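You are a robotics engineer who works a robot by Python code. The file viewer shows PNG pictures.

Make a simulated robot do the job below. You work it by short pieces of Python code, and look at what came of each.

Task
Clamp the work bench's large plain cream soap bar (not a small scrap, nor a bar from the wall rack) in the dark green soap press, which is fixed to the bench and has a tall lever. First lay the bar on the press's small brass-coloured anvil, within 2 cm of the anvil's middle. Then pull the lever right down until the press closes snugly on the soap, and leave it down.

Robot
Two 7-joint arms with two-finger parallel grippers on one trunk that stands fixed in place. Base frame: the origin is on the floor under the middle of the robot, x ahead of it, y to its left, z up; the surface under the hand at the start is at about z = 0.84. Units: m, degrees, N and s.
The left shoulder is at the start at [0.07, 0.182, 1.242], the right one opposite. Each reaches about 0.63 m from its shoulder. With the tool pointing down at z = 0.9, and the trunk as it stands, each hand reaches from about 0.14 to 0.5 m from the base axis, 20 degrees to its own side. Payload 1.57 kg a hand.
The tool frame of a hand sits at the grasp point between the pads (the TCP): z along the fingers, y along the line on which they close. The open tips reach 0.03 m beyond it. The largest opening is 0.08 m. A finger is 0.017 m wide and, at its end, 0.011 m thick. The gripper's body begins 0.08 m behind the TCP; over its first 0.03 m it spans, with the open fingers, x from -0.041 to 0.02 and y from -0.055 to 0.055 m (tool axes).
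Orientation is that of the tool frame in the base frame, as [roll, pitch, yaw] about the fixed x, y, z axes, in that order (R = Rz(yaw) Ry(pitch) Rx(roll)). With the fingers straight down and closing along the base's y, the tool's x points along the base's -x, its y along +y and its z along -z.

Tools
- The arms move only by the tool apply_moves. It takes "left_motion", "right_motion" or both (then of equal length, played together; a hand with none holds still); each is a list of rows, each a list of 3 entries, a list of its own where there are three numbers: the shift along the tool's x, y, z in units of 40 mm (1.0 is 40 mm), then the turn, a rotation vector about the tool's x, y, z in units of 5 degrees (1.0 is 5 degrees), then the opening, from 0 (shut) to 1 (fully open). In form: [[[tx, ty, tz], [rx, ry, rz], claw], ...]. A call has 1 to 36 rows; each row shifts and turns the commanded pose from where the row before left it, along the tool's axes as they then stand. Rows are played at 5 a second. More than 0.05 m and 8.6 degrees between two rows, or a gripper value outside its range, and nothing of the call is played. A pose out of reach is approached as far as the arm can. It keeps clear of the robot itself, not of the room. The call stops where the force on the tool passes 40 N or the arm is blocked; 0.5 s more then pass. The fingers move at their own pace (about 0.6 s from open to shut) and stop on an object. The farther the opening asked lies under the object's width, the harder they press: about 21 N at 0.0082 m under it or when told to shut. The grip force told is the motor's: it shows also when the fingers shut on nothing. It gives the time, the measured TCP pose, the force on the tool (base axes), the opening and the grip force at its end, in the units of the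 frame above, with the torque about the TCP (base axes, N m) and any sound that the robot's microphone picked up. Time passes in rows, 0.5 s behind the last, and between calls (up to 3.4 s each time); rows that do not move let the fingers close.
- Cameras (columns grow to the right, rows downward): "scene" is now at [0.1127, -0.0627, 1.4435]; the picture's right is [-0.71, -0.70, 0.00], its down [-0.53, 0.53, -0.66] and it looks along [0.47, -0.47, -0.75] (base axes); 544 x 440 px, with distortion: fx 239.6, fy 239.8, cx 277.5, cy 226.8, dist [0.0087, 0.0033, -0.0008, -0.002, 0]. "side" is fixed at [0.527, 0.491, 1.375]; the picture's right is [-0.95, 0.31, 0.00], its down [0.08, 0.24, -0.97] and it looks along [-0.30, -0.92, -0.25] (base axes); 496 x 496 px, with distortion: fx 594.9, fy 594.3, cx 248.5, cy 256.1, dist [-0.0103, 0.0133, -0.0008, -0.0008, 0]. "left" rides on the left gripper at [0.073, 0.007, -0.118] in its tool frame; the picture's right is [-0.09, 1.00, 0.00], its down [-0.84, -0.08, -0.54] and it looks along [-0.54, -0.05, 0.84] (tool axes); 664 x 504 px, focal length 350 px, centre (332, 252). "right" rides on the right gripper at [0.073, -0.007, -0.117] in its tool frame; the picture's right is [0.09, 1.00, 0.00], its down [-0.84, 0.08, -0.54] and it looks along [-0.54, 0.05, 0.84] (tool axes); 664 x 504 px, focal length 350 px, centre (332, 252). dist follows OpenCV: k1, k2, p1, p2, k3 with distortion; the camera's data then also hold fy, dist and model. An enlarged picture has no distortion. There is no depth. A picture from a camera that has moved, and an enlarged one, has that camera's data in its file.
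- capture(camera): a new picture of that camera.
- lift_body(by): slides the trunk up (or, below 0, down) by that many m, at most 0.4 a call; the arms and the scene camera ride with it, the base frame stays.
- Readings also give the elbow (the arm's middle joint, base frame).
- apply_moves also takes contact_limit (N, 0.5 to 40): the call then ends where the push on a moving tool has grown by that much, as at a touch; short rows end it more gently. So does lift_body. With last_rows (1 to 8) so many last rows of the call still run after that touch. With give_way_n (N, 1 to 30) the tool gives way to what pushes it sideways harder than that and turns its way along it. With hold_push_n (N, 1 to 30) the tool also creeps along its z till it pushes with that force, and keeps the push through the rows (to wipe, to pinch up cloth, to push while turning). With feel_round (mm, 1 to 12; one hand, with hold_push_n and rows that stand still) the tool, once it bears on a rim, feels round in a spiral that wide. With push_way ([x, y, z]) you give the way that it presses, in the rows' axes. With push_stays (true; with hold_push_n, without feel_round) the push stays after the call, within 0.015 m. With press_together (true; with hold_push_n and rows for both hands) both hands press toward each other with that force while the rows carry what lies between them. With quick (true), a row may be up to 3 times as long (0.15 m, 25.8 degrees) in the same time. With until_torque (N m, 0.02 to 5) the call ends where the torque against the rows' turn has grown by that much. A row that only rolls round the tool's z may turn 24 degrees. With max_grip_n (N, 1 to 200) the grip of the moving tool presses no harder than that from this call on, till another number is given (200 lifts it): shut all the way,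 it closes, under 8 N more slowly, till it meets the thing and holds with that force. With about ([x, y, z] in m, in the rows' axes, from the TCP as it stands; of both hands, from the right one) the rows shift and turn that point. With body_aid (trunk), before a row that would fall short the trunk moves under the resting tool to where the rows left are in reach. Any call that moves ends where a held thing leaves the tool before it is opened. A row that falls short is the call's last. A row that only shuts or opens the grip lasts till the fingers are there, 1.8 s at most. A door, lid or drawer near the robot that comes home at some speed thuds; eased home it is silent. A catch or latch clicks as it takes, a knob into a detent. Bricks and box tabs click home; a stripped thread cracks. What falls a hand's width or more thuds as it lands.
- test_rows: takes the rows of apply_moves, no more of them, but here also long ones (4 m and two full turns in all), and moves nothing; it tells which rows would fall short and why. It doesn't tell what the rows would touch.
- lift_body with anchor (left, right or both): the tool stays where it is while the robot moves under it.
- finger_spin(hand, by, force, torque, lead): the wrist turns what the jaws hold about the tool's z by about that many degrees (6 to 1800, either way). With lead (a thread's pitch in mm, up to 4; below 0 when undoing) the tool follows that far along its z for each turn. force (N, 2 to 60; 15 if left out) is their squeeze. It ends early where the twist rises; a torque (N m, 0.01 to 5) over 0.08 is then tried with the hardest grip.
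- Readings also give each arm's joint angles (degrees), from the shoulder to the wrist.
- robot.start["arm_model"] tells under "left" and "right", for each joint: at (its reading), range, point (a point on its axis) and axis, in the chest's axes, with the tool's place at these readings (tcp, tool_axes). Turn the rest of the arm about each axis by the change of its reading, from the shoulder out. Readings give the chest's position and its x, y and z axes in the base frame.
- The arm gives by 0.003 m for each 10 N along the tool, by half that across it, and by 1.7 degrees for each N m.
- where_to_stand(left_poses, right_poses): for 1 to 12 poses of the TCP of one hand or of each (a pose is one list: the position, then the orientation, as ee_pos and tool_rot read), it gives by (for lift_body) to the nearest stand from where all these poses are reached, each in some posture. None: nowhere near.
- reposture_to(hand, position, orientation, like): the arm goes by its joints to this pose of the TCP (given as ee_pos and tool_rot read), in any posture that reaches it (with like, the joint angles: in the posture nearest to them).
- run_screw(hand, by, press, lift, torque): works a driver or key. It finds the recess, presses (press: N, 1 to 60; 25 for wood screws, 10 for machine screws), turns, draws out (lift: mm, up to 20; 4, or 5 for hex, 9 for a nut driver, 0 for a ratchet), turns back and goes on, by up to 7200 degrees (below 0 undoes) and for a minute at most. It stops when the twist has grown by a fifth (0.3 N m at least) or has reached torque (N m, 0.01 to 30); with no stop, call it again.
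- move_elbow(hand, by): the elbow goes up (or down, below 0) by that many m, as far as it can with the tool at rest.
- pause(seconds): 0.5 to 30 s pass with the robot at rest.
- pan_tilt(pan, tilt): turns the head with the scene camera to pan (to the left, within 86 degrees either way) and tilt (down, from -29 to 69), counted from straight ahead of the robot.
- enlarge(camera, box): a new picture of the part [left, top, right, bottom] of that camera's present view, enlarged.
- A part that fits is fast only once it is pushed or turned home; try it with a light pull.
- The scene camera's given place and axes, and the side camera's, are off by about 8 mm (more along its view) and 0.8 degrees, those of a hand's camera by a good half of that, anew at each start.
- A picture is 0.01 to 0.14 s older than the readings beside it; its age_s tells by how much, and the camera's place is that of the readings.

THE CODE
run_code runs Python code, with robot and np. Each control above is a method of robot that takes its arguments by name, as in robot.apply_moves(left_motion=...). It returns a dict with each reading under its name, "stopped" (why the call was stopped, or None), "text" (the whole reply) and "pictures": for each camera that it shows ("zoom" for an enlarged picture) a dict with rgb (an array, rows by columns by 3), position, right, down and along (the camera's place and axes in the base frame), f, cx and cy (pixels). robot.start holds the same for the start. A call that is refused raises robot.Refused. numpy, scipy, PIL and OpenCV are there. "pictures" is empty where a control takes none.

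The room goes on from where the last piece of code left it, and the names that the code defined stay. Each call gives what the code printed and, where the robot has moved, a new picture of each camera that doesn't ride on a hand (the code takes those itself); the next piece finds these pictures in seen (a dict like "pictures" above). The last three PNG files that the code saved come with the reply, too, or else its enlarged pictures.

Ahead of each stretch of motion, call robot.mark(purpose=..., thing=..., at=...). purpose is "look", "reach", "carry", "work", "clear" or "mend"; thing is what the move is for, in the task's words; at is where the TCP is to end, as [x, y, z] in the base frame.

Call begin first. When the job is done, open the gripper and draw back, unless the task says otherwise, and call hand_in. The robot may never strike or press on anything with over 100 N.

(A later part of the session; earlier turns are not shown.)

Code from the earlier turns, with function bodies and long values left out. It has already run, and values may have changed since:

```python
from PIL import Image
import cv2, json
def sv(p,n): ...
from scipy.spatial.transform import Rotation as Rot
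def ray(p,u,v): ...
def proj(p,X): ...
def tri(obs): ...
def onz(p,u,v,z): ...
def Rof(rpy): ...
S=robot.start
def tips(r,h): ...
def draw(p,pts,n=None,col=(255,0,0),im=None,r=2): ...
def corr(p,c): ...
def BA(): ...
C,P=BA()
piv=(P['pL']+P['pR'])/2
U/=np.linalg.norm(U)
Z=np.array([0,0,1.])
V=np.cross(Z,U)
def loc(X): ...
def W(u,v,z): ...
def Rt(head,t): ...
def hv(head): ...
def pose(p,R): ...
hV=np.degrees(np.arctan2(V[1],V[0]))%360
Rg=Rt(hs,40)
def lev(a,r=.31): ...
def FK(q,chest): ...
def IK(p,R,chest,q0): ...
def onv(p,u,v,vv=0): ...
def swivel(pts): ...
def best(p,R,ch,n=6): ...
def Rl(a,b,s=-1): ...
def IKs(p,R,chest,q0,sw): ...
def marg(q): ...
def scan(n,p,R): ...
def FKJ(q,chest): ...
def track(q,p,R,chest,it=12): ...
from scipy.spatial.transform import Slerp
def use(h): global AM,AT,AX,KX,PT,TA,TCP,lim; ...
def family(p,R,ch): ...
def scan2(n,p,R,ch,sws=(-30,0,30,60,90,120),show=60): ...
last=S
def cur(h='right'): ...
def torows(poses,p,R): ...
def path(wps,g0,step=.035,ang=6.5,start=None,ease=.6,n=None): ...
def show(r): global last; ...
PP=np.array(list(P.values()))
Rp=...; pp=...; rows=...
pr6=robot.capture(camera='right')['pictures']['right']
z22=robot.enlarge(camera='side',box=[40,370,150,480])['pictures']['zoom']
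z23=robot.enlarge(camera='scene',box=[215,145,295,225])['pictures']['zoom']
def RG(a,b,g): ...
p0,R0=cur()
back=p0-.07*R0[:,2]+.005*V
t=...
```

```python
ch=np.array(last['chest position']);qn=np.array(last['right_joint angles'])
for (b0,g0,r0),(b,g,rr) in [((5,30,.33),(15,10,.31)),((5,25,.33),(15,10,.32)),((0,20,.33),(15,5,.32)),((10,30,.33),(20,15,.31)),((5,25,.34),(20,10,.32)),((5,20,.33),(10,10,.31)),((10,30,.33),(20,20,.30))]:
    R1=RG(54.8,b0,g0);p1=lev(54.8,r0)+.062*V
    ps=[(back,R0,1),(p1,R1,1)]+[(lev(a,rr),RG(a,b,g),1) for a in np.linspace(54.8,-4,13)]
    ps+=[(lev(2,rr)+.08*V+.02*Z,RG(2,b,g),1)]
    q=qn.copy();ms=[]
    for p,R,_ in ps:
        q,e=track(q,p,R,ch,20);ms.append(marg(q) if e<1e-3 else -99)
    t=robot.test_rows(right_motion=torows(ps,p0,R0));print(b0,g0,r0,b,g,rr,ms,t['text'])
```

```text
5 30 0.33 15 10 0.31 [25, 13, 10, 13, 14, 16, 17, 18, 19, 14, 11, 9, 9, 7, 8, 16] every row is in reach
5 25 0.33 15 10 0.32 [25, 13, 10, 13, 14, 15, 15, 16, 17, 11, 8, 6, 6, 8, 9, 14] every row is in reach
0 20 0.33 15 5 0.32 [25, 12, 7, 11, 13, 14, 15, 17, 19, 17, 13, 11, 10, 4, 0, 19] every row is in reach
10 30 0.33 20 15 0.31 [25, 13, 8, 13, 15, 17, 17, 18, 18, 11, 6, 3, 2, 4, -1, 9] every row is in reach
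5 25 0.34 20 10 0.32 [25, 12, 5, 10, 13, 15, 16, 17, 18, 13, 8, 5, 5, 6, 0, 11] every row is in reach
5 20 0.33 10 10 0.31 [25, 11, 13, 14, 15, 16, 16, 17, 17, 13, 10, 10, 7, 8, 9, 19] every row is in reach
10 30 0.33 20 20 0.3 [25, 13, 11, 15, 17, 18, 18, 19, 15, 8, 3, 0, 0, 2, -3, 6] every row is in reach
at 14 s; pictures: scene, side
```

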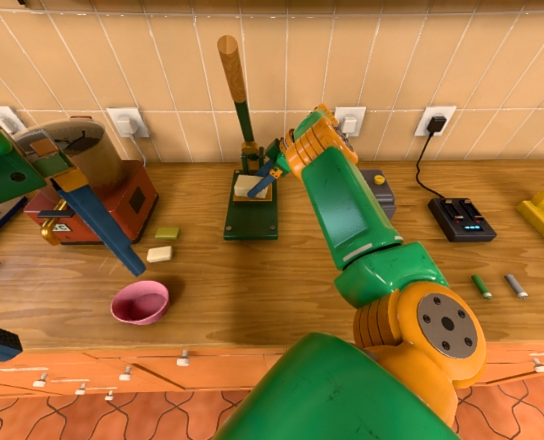

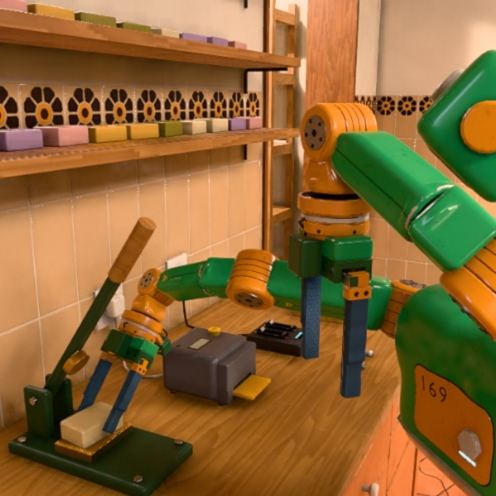

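```python
back=p0-.065*R0[:,2]+.012*V+.003*U
robot.mark(purpose='clear',thing='large plain cream soap bar',at=list(map(float,back)))
rows,ps=path([(back,R0,1)],1,step=.025)
show(robot.apply_moves(right_motion=[[[0,0,0],[0,0,0],1]]+rows))
pr7=robot.capture(camera='right')['pictures']['right'];pr7['cam']='right'
z24=robot.enlarge(camera='side',box=[10,330,150,470])['pictures']['zoom'];z24['cam']='side'
z25=robot.enlarge(camera='scene',box=[215,145,295,225])['pictures']['zoom'];z25['cam']='scene'
sv(z25,'a.png');sv(pr7,'b.png');sv(z24,'c.png')
B_,G_,RR=15,10,.31
HP=np.array([[x,y,z] for x in(-.009,.009) for y in(-.051,-.04,.04,.051) for z in np.linspace(-.08,.03,12)]+[[x,y,z] for x in(-.041,-.01,.02) for y in np.linspace(-.055,.055,9) for z in(-.08,-.11)]+[[x,y,z] for x in(.06,.1) for y in(-.025,.015) for z in(-.105,-.145)])
def clr(p,R,a=54.8):
    X=p+HP@R.T;l=(lev(a,1)-piv);s=np.clip((X-piv)@l,0,.36);d=np.linalg.norm(X-piv-np.outer(s,l),axis=1)-.016
    return round(1000*min(d.min(),np.linalg.norm(X-W(.064,0,.988),axis=1).min()-.023))
rows,ps=path([(W(.165,.082,1.07),Slerp([0,1],Rot.from_matrix([R0,RG(54.8,5,30)]))(.55).as_matrix(),1),(lev(54.3,.315)+.06*V,RG(54.8,5,28),1),(lev(54.8,RR),RG(54.8,B_,G_),1)],1,step=.03,ang=6)
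print([clr(p,R) for p,R,_ in ps])
t=robot.test_rows(right_motion=rows+torows([(lev(a,RR),RG(a,B_,G_),1) for a in np.linspace(50,-4,12)],*ps[-1][:2]));print(len(rows),t['text'])
```

```text
{'stopped': None, 'clock': 16.1, 'right_ee_pos': [0.4344, -0.411, 0.9602], 'right_tool_rot': [179.8, 40.0, -143.9], 'right_force': [-0.6, -0.4, 0.6], 'right_wrist_torque': [-0.02, 0.02, -0.01], 'right_finger_gap': 0.08, 'right_gripper_force': 0.0, 'right_joint angles': [115.2, 29.7, 118.9, 50.9, 83.9, 88.1, 69.4], 'right_elbow': [0.236, -0.3084, 1.1587], "right joints allow a turn about the tool's z of": [100.0, -240.0], 'chest position': [0.0018, -0.0027, 1.0915]}
loc [0.1039 0.0732 0.9602]
[42, 37, 42, 46, 40, 32, 28, 28, 30, 20, 15, 18, 22, 24]
14 every row is in reach
at 16 s; pictures: scene, side, a.png, b.png, c.png
```

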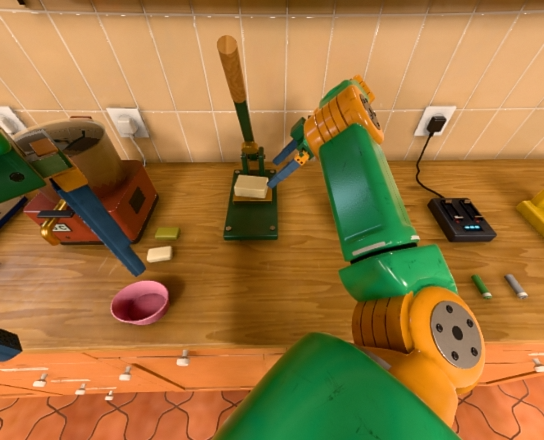

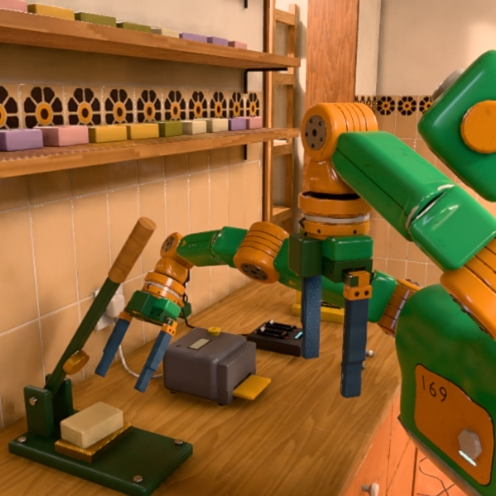

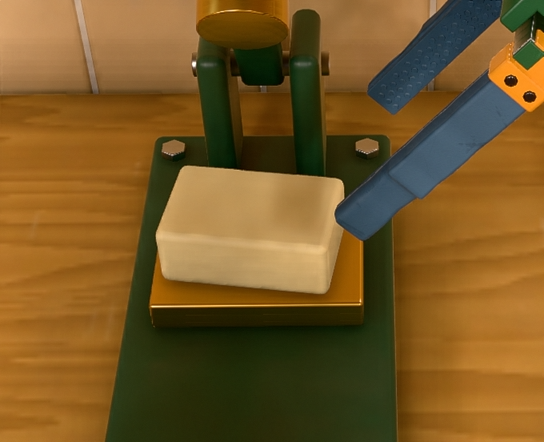

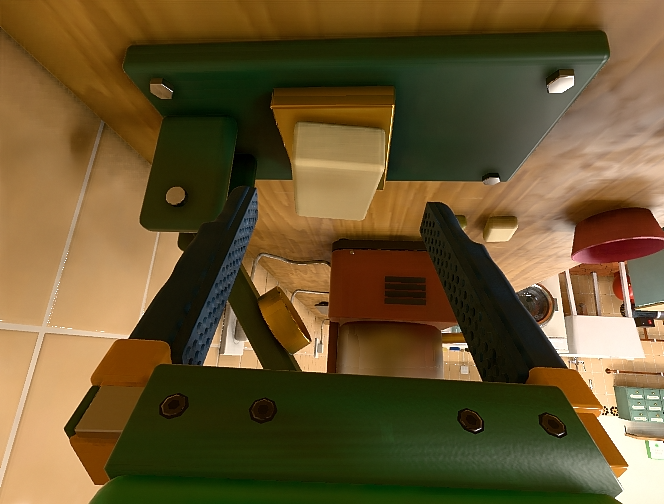

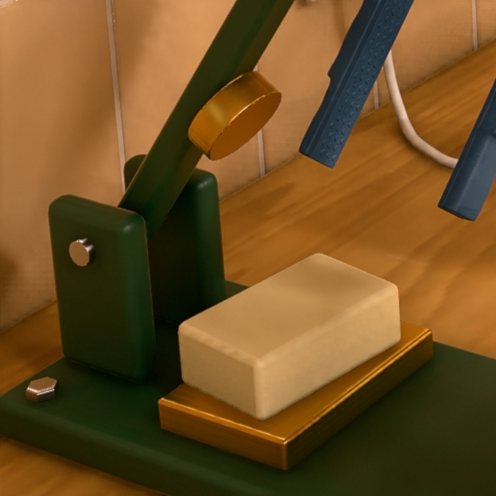

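```python
c25=corr(z25,C['scene']);c24=corr(z24,C['side'])
cs=[tri([(c25,a),(c24,b)])[0] for a,b in [((182,165),(177,323)),((155,236),(257,365)),((331,252),(401,286)),((345,179),(318,251))]]
print(loc(np.array(cs)),'offset from anvil middle',loc(np.mean(cs,0))[:2]-[.09,0])
robot.mark(purpose='reach',thing="soap press's tall lever",at=list(map(float,lev(54.8,RR))))
show(robot.apply_moves(right_motion=rows))
pr8=robot.capture(camera='right')['pictures']['right'];pr8['cam']='right'
z26=robot.enlarge(camera='side',box=[60,180,220,340])['pictures']['zoom'];z26['cam']='side'
z27=robot.enlarge(camera='scene',box=[190,10,330,130])['pictures']['zoom'];z27['cam']='scene'
LP=np.array([lev(54.8,r) for r in (0,.1,.2,.258,.31,.36)])
draw(corr(z27,C['scene']),LP,'a.png');draw(corr(pr8,C['right']),np.vstack([PP,LP]),'b.png',r=1);draw(corr(z26,C['side']),np.vstack([LP,tips(last,'right')]),'c.png',r=1);
```

```text
[[ 0.0584 -0.0373  0.9049]
 [ 0.1092 -0.0453  0.9031]
 [ 0.1201  0.0353  0.9019]
 [ 0.0685  0.0412  0.9036]] offset from anvil middle [-0.0009 -0.0015]
{'stopped': None, 'clock': 19.4, 'right_ee_pos': [0.4347, -0.3046, 1.1759], 'right_tool_rot': [-117.5, 51.1, -60.4], 'right_force': [-0.8, 0.1, -0.4], 'right_wrist_torque': [0.03, 0.04, 0.01], 'right_finger_gap': 0.08, 'right_gripper_force': 0.1, 'right_joint angles': [141.6, 24.5, 123.1, 53.9, 90.6, 109.0, 43.4], 'right_elbow': [0.1987, -0.2915, 1.2326], "right joints allow a turn about the tool's z of": [120.0, -210.0], 'chest position': [0.0017, -0.0024, 1.0915]}
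loc [ 0.1787 -0.0024  1.1759]
at 19 s; pictures: scene, side, a.png, b.png, c.png
```

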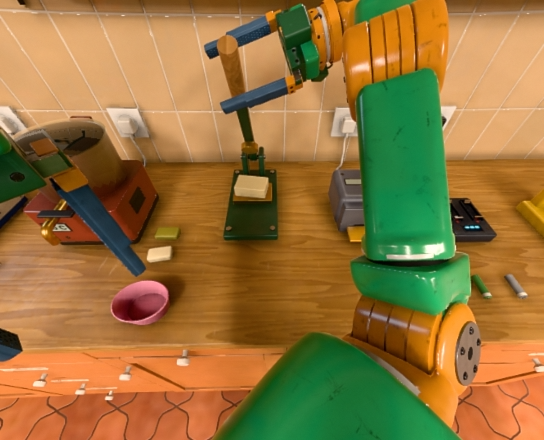

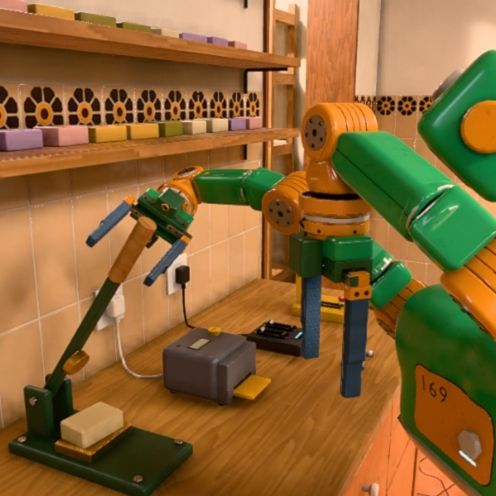

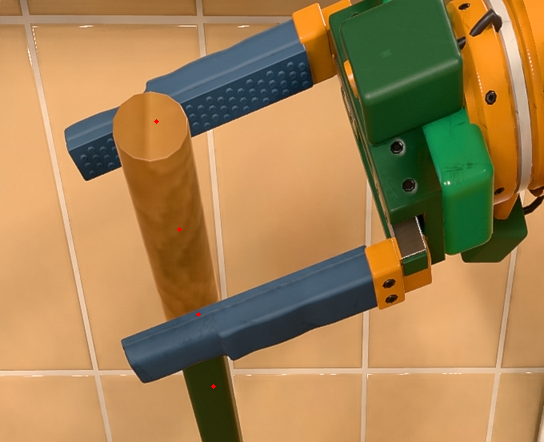

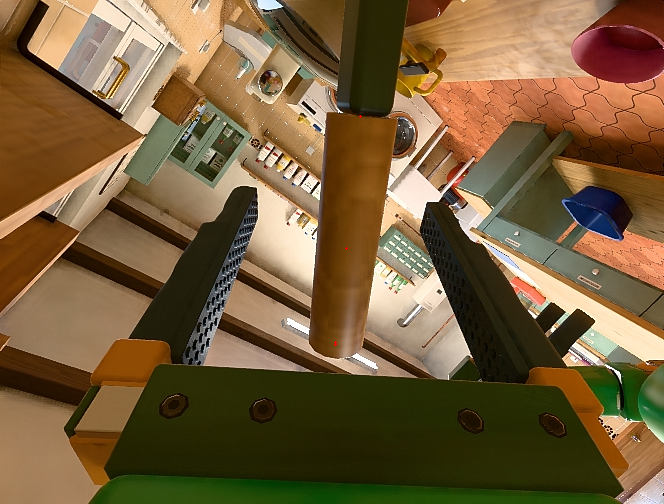

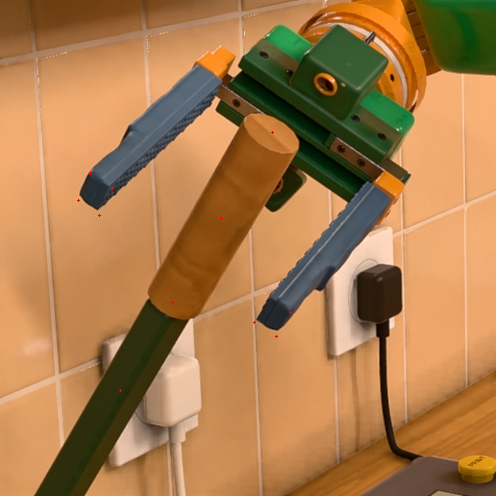

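```python
def arc(das,g=0):
    p,R=cur();ps=[]
    for d in das:
        Q=Rot.from_rotvec(V*np.radians(d)).as_matrix();ps.append((piv+Q@(p-piv),Q@R,g))
    return torows(ps,p,R),ps
def ang(): l=loc(cur()[0]);return np.degrees(np.arctan2(l[2]-piv[2],l[0])),np.hypot(l[0],l[2]-piv[2])
w=np.array([1,2.2]+[3.4]*12+[2.2,1]);rows,ps=arc(np.cumsum(w)/w.sum()*47.5)
t=robot.test_rows(right_motion=rows);print(t['text'])
if t['text'].startswith('every'):
    robot.mark(purpose='work',thing="soap press's tall lever",at=list(map(float,lev(1,RR))))
    show(robot.apply_moves(right_motion=[[[0,0,0],[0,0,0],0]]+rows));print(ang());print(last['text'])
    pr9=robot.capture(camera='right')['pictures']['right']
    z28=robot.enlarge(camera='side',box=[10,330,170,490])['pictures']['zoom']
    sv(pr9,'b.png');sv(z28,'c.png')
```

```text
every row is in reach
{'stopped': None, 'clock': 23.7, 'right_ee_pos': [0.3417, -0.2134, 0.9626], 'right_tool_rot': [-105.7, 4.8, -54.7], 'right_force': [-0.2, 1.6, 0.3], 'right_wrist_torque': [0.16, -0.16, 0.06], 'right_finger_gap': 0.0257, 'right_gripper_force': 21.0, 'right_joint angles': [130.7, 21.9, 134.4, 136.0, 96.9, 96.8, -87.7], 'right_elbow': [0.2284, -0.2777, 1.2088], "right joints allow a turn about the tool's z of": [260.0, -80.0], 'chest position': [0.0028, -0.0004, 1.0914]}
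loc [ 0.309  -0.0014  0.9626]
(np.float64(7.276604431966464), np.float64(0.31149331079576165))
clock: 23.7
left_ee_pos: [0.2792, -0.0078, 1.1367]
left_tool_rot: [-180.0, -0.1, -179.9]
left_force: [0.9, 0.4, -0.1]
left_wrist_torque: [0.0, 0.01, 0.01]
left_finger_gap: 0.0802
left_gripper_force: 0.1
left_joint angles: [134.4, 0.1, -78.8, 64.4, -50.9, 115.3, -101.9]
left_elbow: [0.224, 0.1603, 1.2487]
right_ee_pos: [0.3417, -0.2134, 0.9626]
right_tool_rot: [-105.7, 4.8, -54.7]
right_force: [-0.2, 1.6, 0.3]
right_wrist_torque: [0.16, -0.16, 0.06]
right_finger_gap: 0.0257
right_gripper_force: 21.0
right_joint angles: [130.7, 21.9, 134.4, 136.0, 96.9, 96.8, -87.7]
right_elbow: [0.2284, -0.2777, 1.2088]
right joints allow a turn about the tool's z of: [260.0, -80.0]
trunk travel left (down, up): [-0.729, 0.211]
chest position: [0.0028, -0.0004, 1.0914]
chest axes: [[1.0, 0.0, -0.0023], [0.0, 1.0, 0.0006], [0.0023, -0.0006, 1.0]]
head pan, tilt: [-45.4, 48.3]
at 24 s; pictures: scene, side, b.png, c.png
```

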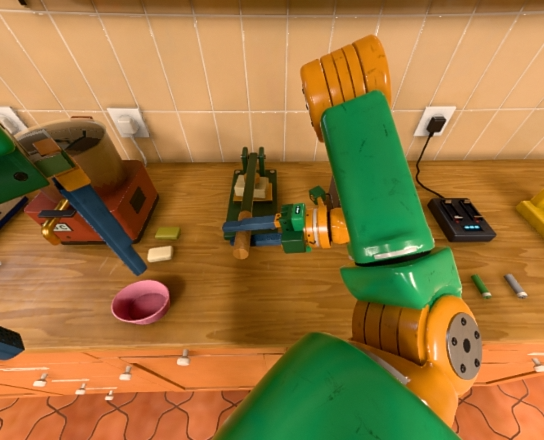

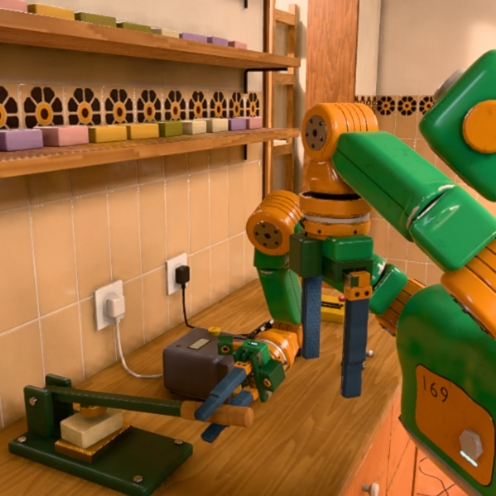

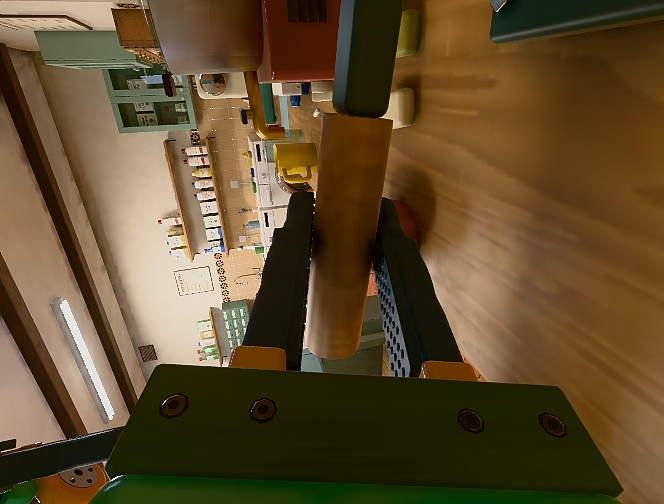

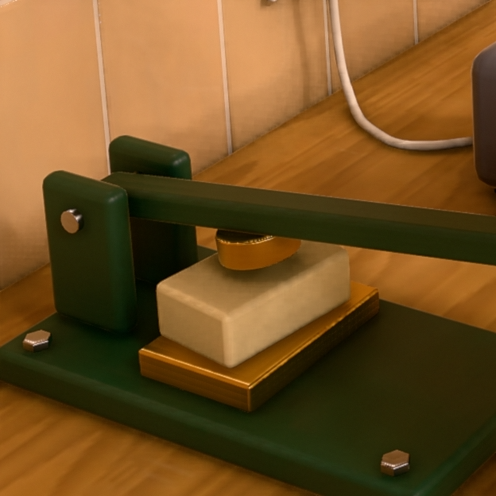

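```python
rows,ps=arc(np.cumsum([.8,.9,.9,.8,.5,.3]+[.22]*27))
t=robot.test_rows(right_motion=rows);print(t['text'])
show(robot.apply_moves(right_motion=rows,contact_limit=10));print(ang());print([l for l in last['text'].split('\n') if not l.startswith(('left','right','chest','head','trunk'))])
pr9=robot.capture(camera='right')['pictures']['right']
z29=robot.enlarge(camera='side',box=[45,370,145,470])['pictures']['zoom']
z30=robot.enlarge(camera='left',box=[0,180,260,440])['pictures']['zoom']
sv(z30,'a.png');sv(pr9,'b.png');sv(z29,'c.png')
```

```text
every row is in reach
{'stopped': "stopped in row 10 (right hand): the force on the tool changed by as much as was asked; the commanded pose now lies on the row's line, as far along as the tool got", 'clock': 26.1, 'right_ee_pos': [0.3414, -0.2111, 0.942], 'right_tool_rot': [-104.9, 0.6, -54.8], 'right_force': [-0.9, 1.4, 4.1], 'right_wrist_torque': [0.22, 0.2, -0.03], 'right_finger_gap': 0.0257, 'right_gripper_force': 20.8, 'right_joint angles': [124.8, 26.1, 139.5, 134.6, 99.8, 97.0, -96.9], 'right_elbow': [0.2377, -0.2886, 1.1876], "right joints allow a turn about the tool's z of": [270.0, -70.0], 'chest position': [0.0017, -0.0014, 1.0909]}
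loc [ 0.3108 -0.0028  0.942 ]
(np.float64(3.4711764263595404), np.float64(0.31139110013293503))
['clock: 26.1', "stopped in row 10 (right hand): the force on the tool changed by as much as was asked; the commanded pose now lies on the row's line, as far along as the tool got"]
at 26 s; pictures: scene, side, a.png, b.png, c.png
```

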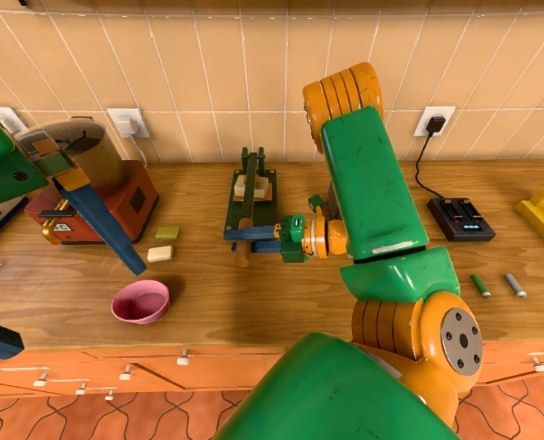

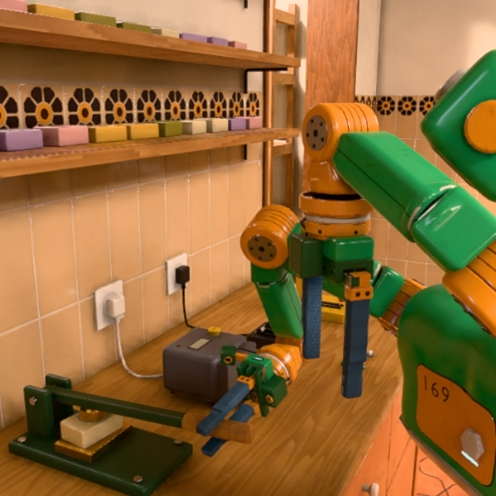

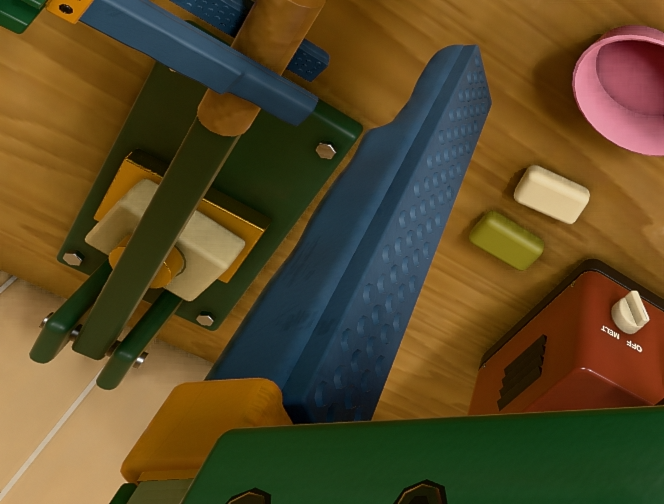

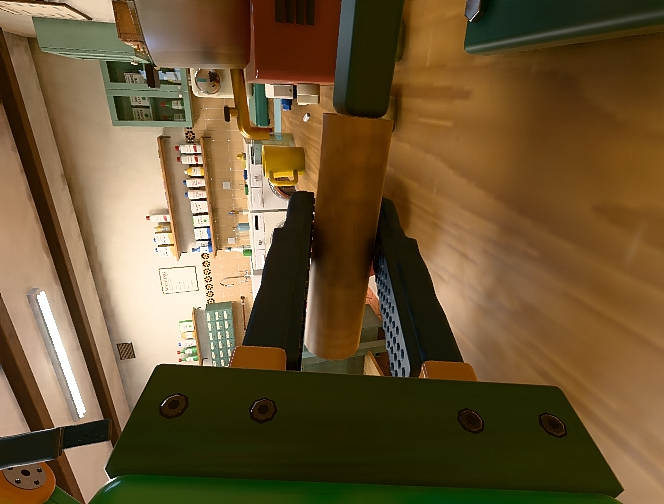

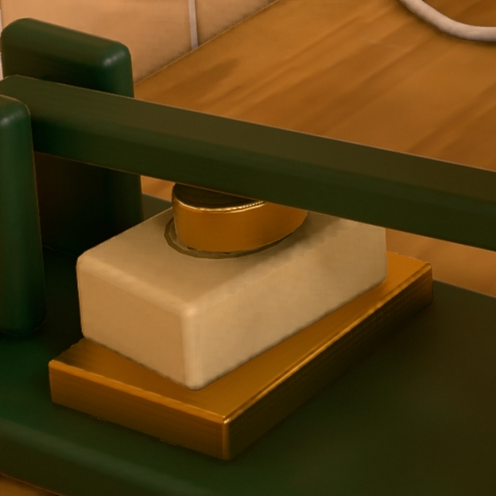

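```python
p0,R0=cur()
b1=p0-.06*R0[:,2];b2=p0-.115*R0[:,2]+.04*Z
rows,ps=path([(b1,R0,1),(b2,R0,1)],1,step=.03)
rows=[[[0,0,0],[0,0,0],1]]+rows
print([clr(p,R,3.5) for p,R,_ in ps])
t=robot.test_rows(right_motion=rows);print(t['text'])
if t['text'].startswith('every'):
    robot.mark(purpose='clear',thing="soap press's tall lever",at=list(map(float,b2)))
    show(robot.apply_moves(right_motion=rows))
    z31=robot.enlarge(camera='side',box=[45,370,145,470])['pictures']['zoom']
    z32=robot.enlarge(camera='scene',box=[190,135,320,270])['pictures']['zoom']
    pr10=robot.capture(camera='right')['pictures']['right']
    LP=np.array([lev(3.47,r) for r in (0,.1,.2,.258,.31,.36)])
    draw(corr(z32,C['scene']),LP,'a.png',r=1);draw(corr(pr10,C['right']),LP,'b.png',r=1);sv(z31,'c.png')
```

```text
[23, 22, 29, 40, 55, 67, 73]
every row is in reach
{'stopped': None, 'clock': 29.5, 'right_ee_pos': [0.2498, -0.2762, 1.0103], 'right_tool_rot': [-105.3, -0.1, -54.6], 'right_force': [-0.2, 0.4, 0.0], 'right_wrist_torque': [0.0, -0.02, -0.03], 'right_finger_gap': 0.0798, 'right_gripper_force': 0.0, 'right_joint angles': [150.6, 32.7, 97.6, 131.9, 64.5, 102.4, -90.9], 'right_elbow': [0.1574, -0.3176, 1.2419], "right joints allow a turn about the tool's z of": [260.0, -90.0], 'chest position': [0.0017, -0.0012, 1.0934]}
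loc [0.3298 0.1079 1.0103]
at 29 s; pictures: scene, side, a.png, b.png, c.png
```

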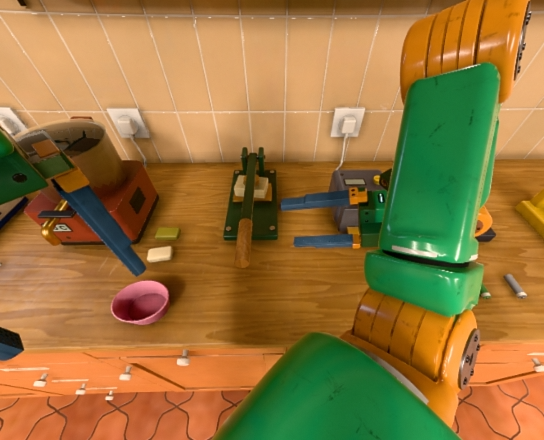

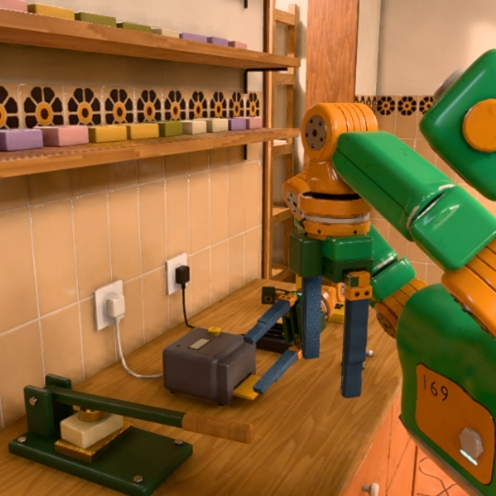

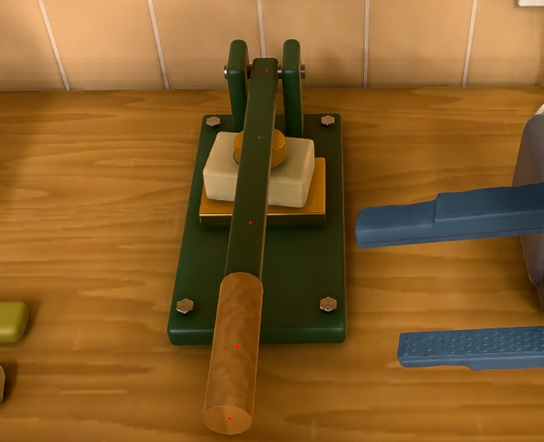

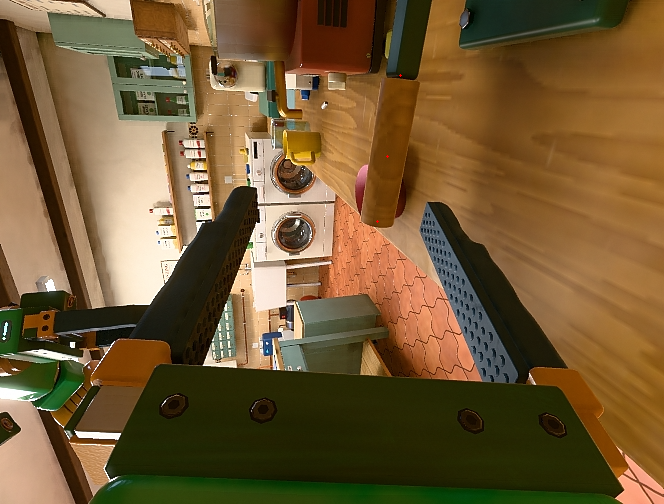

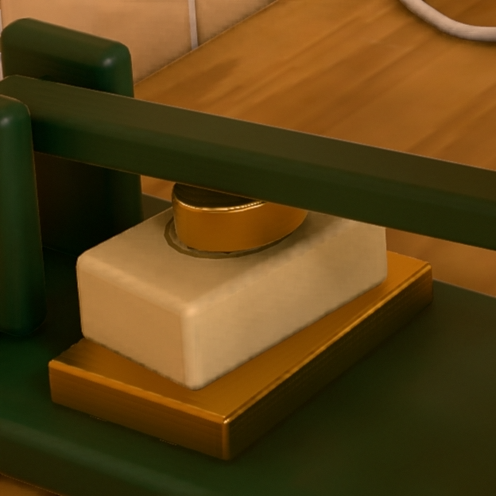

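```python
g1,g2=[cv2.GaussianBlur(cv2.cvtColor(z['rgb'],cv2.COLOR_RGB2GRAY).astype(np.float32),(0,0),1.5) for z in (z29,z31)]
for n,(x0,y0,x1,y1) in {'lever':(400,120,490,250),'die':(175,180,310,225),'soap':(70,290,260,400),'post':(0,10,130,70)}.items():
    M=np.eye(2,3,dtype=np.float32);cc,M=cv2.findTransformECC(g1[y0:y1,x0:x1],g2[y0:y1,x0:x1],M,cv2.MOTION_TRANSLATION)
    print(n,'shift mm',M[:,2]*920/z31['f'])
Image.fromarray(cv2.resize(np.vstack([z['rgb'][165:275,140:340] for z in (z29,z31)]),None,fx=4,fy=4,interpolation=cv2.INTER_CUBIC)).save('a.png')
Image.fromarray(np.hstack([S['pictures']['side']['rgb'],seen['side']['rgb']])).save('b.png')
```

```text
lever shift mm [0.5429 0.0592]
die shift mm [-0.0618 -0.1016]
soap shift mm [-0.0106 -0.0075]
post shift mm [-0.0292  0.0049]
at 29 s; pictures: a.png, b.png
```

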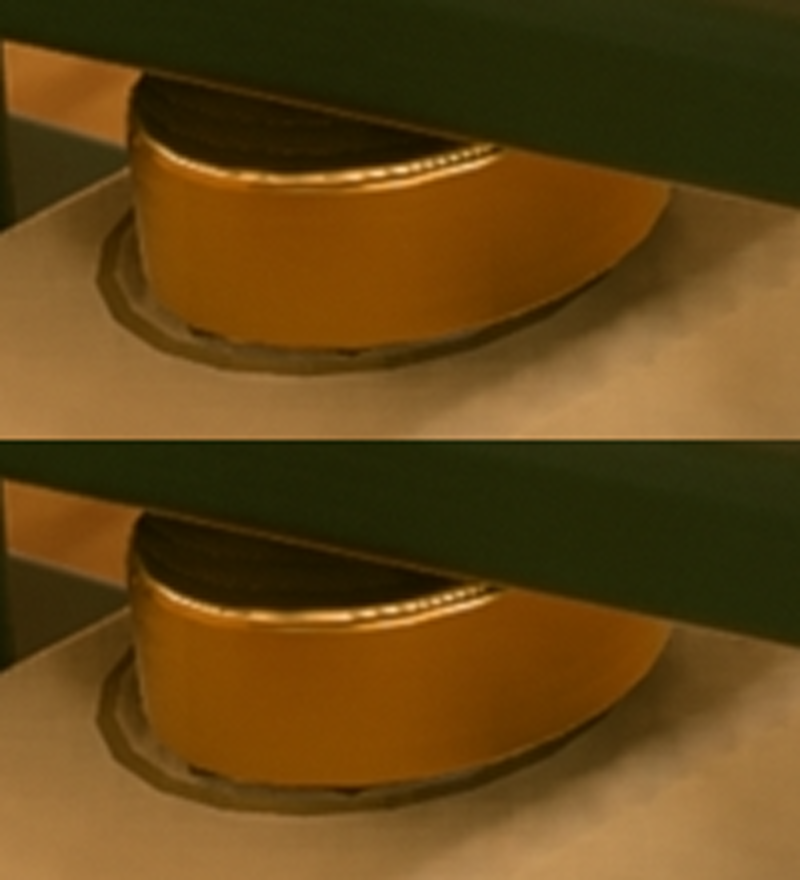

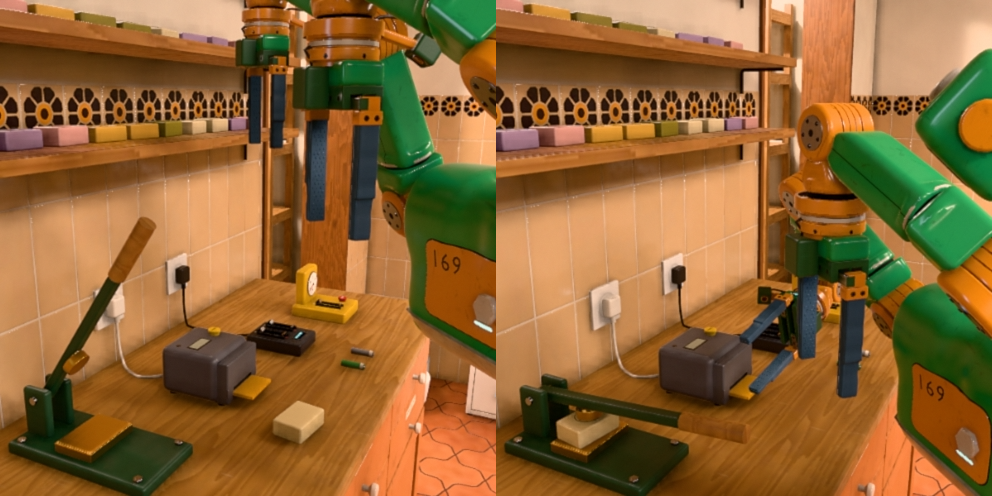

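Request:
hand_in()

```text
Handed in.
```

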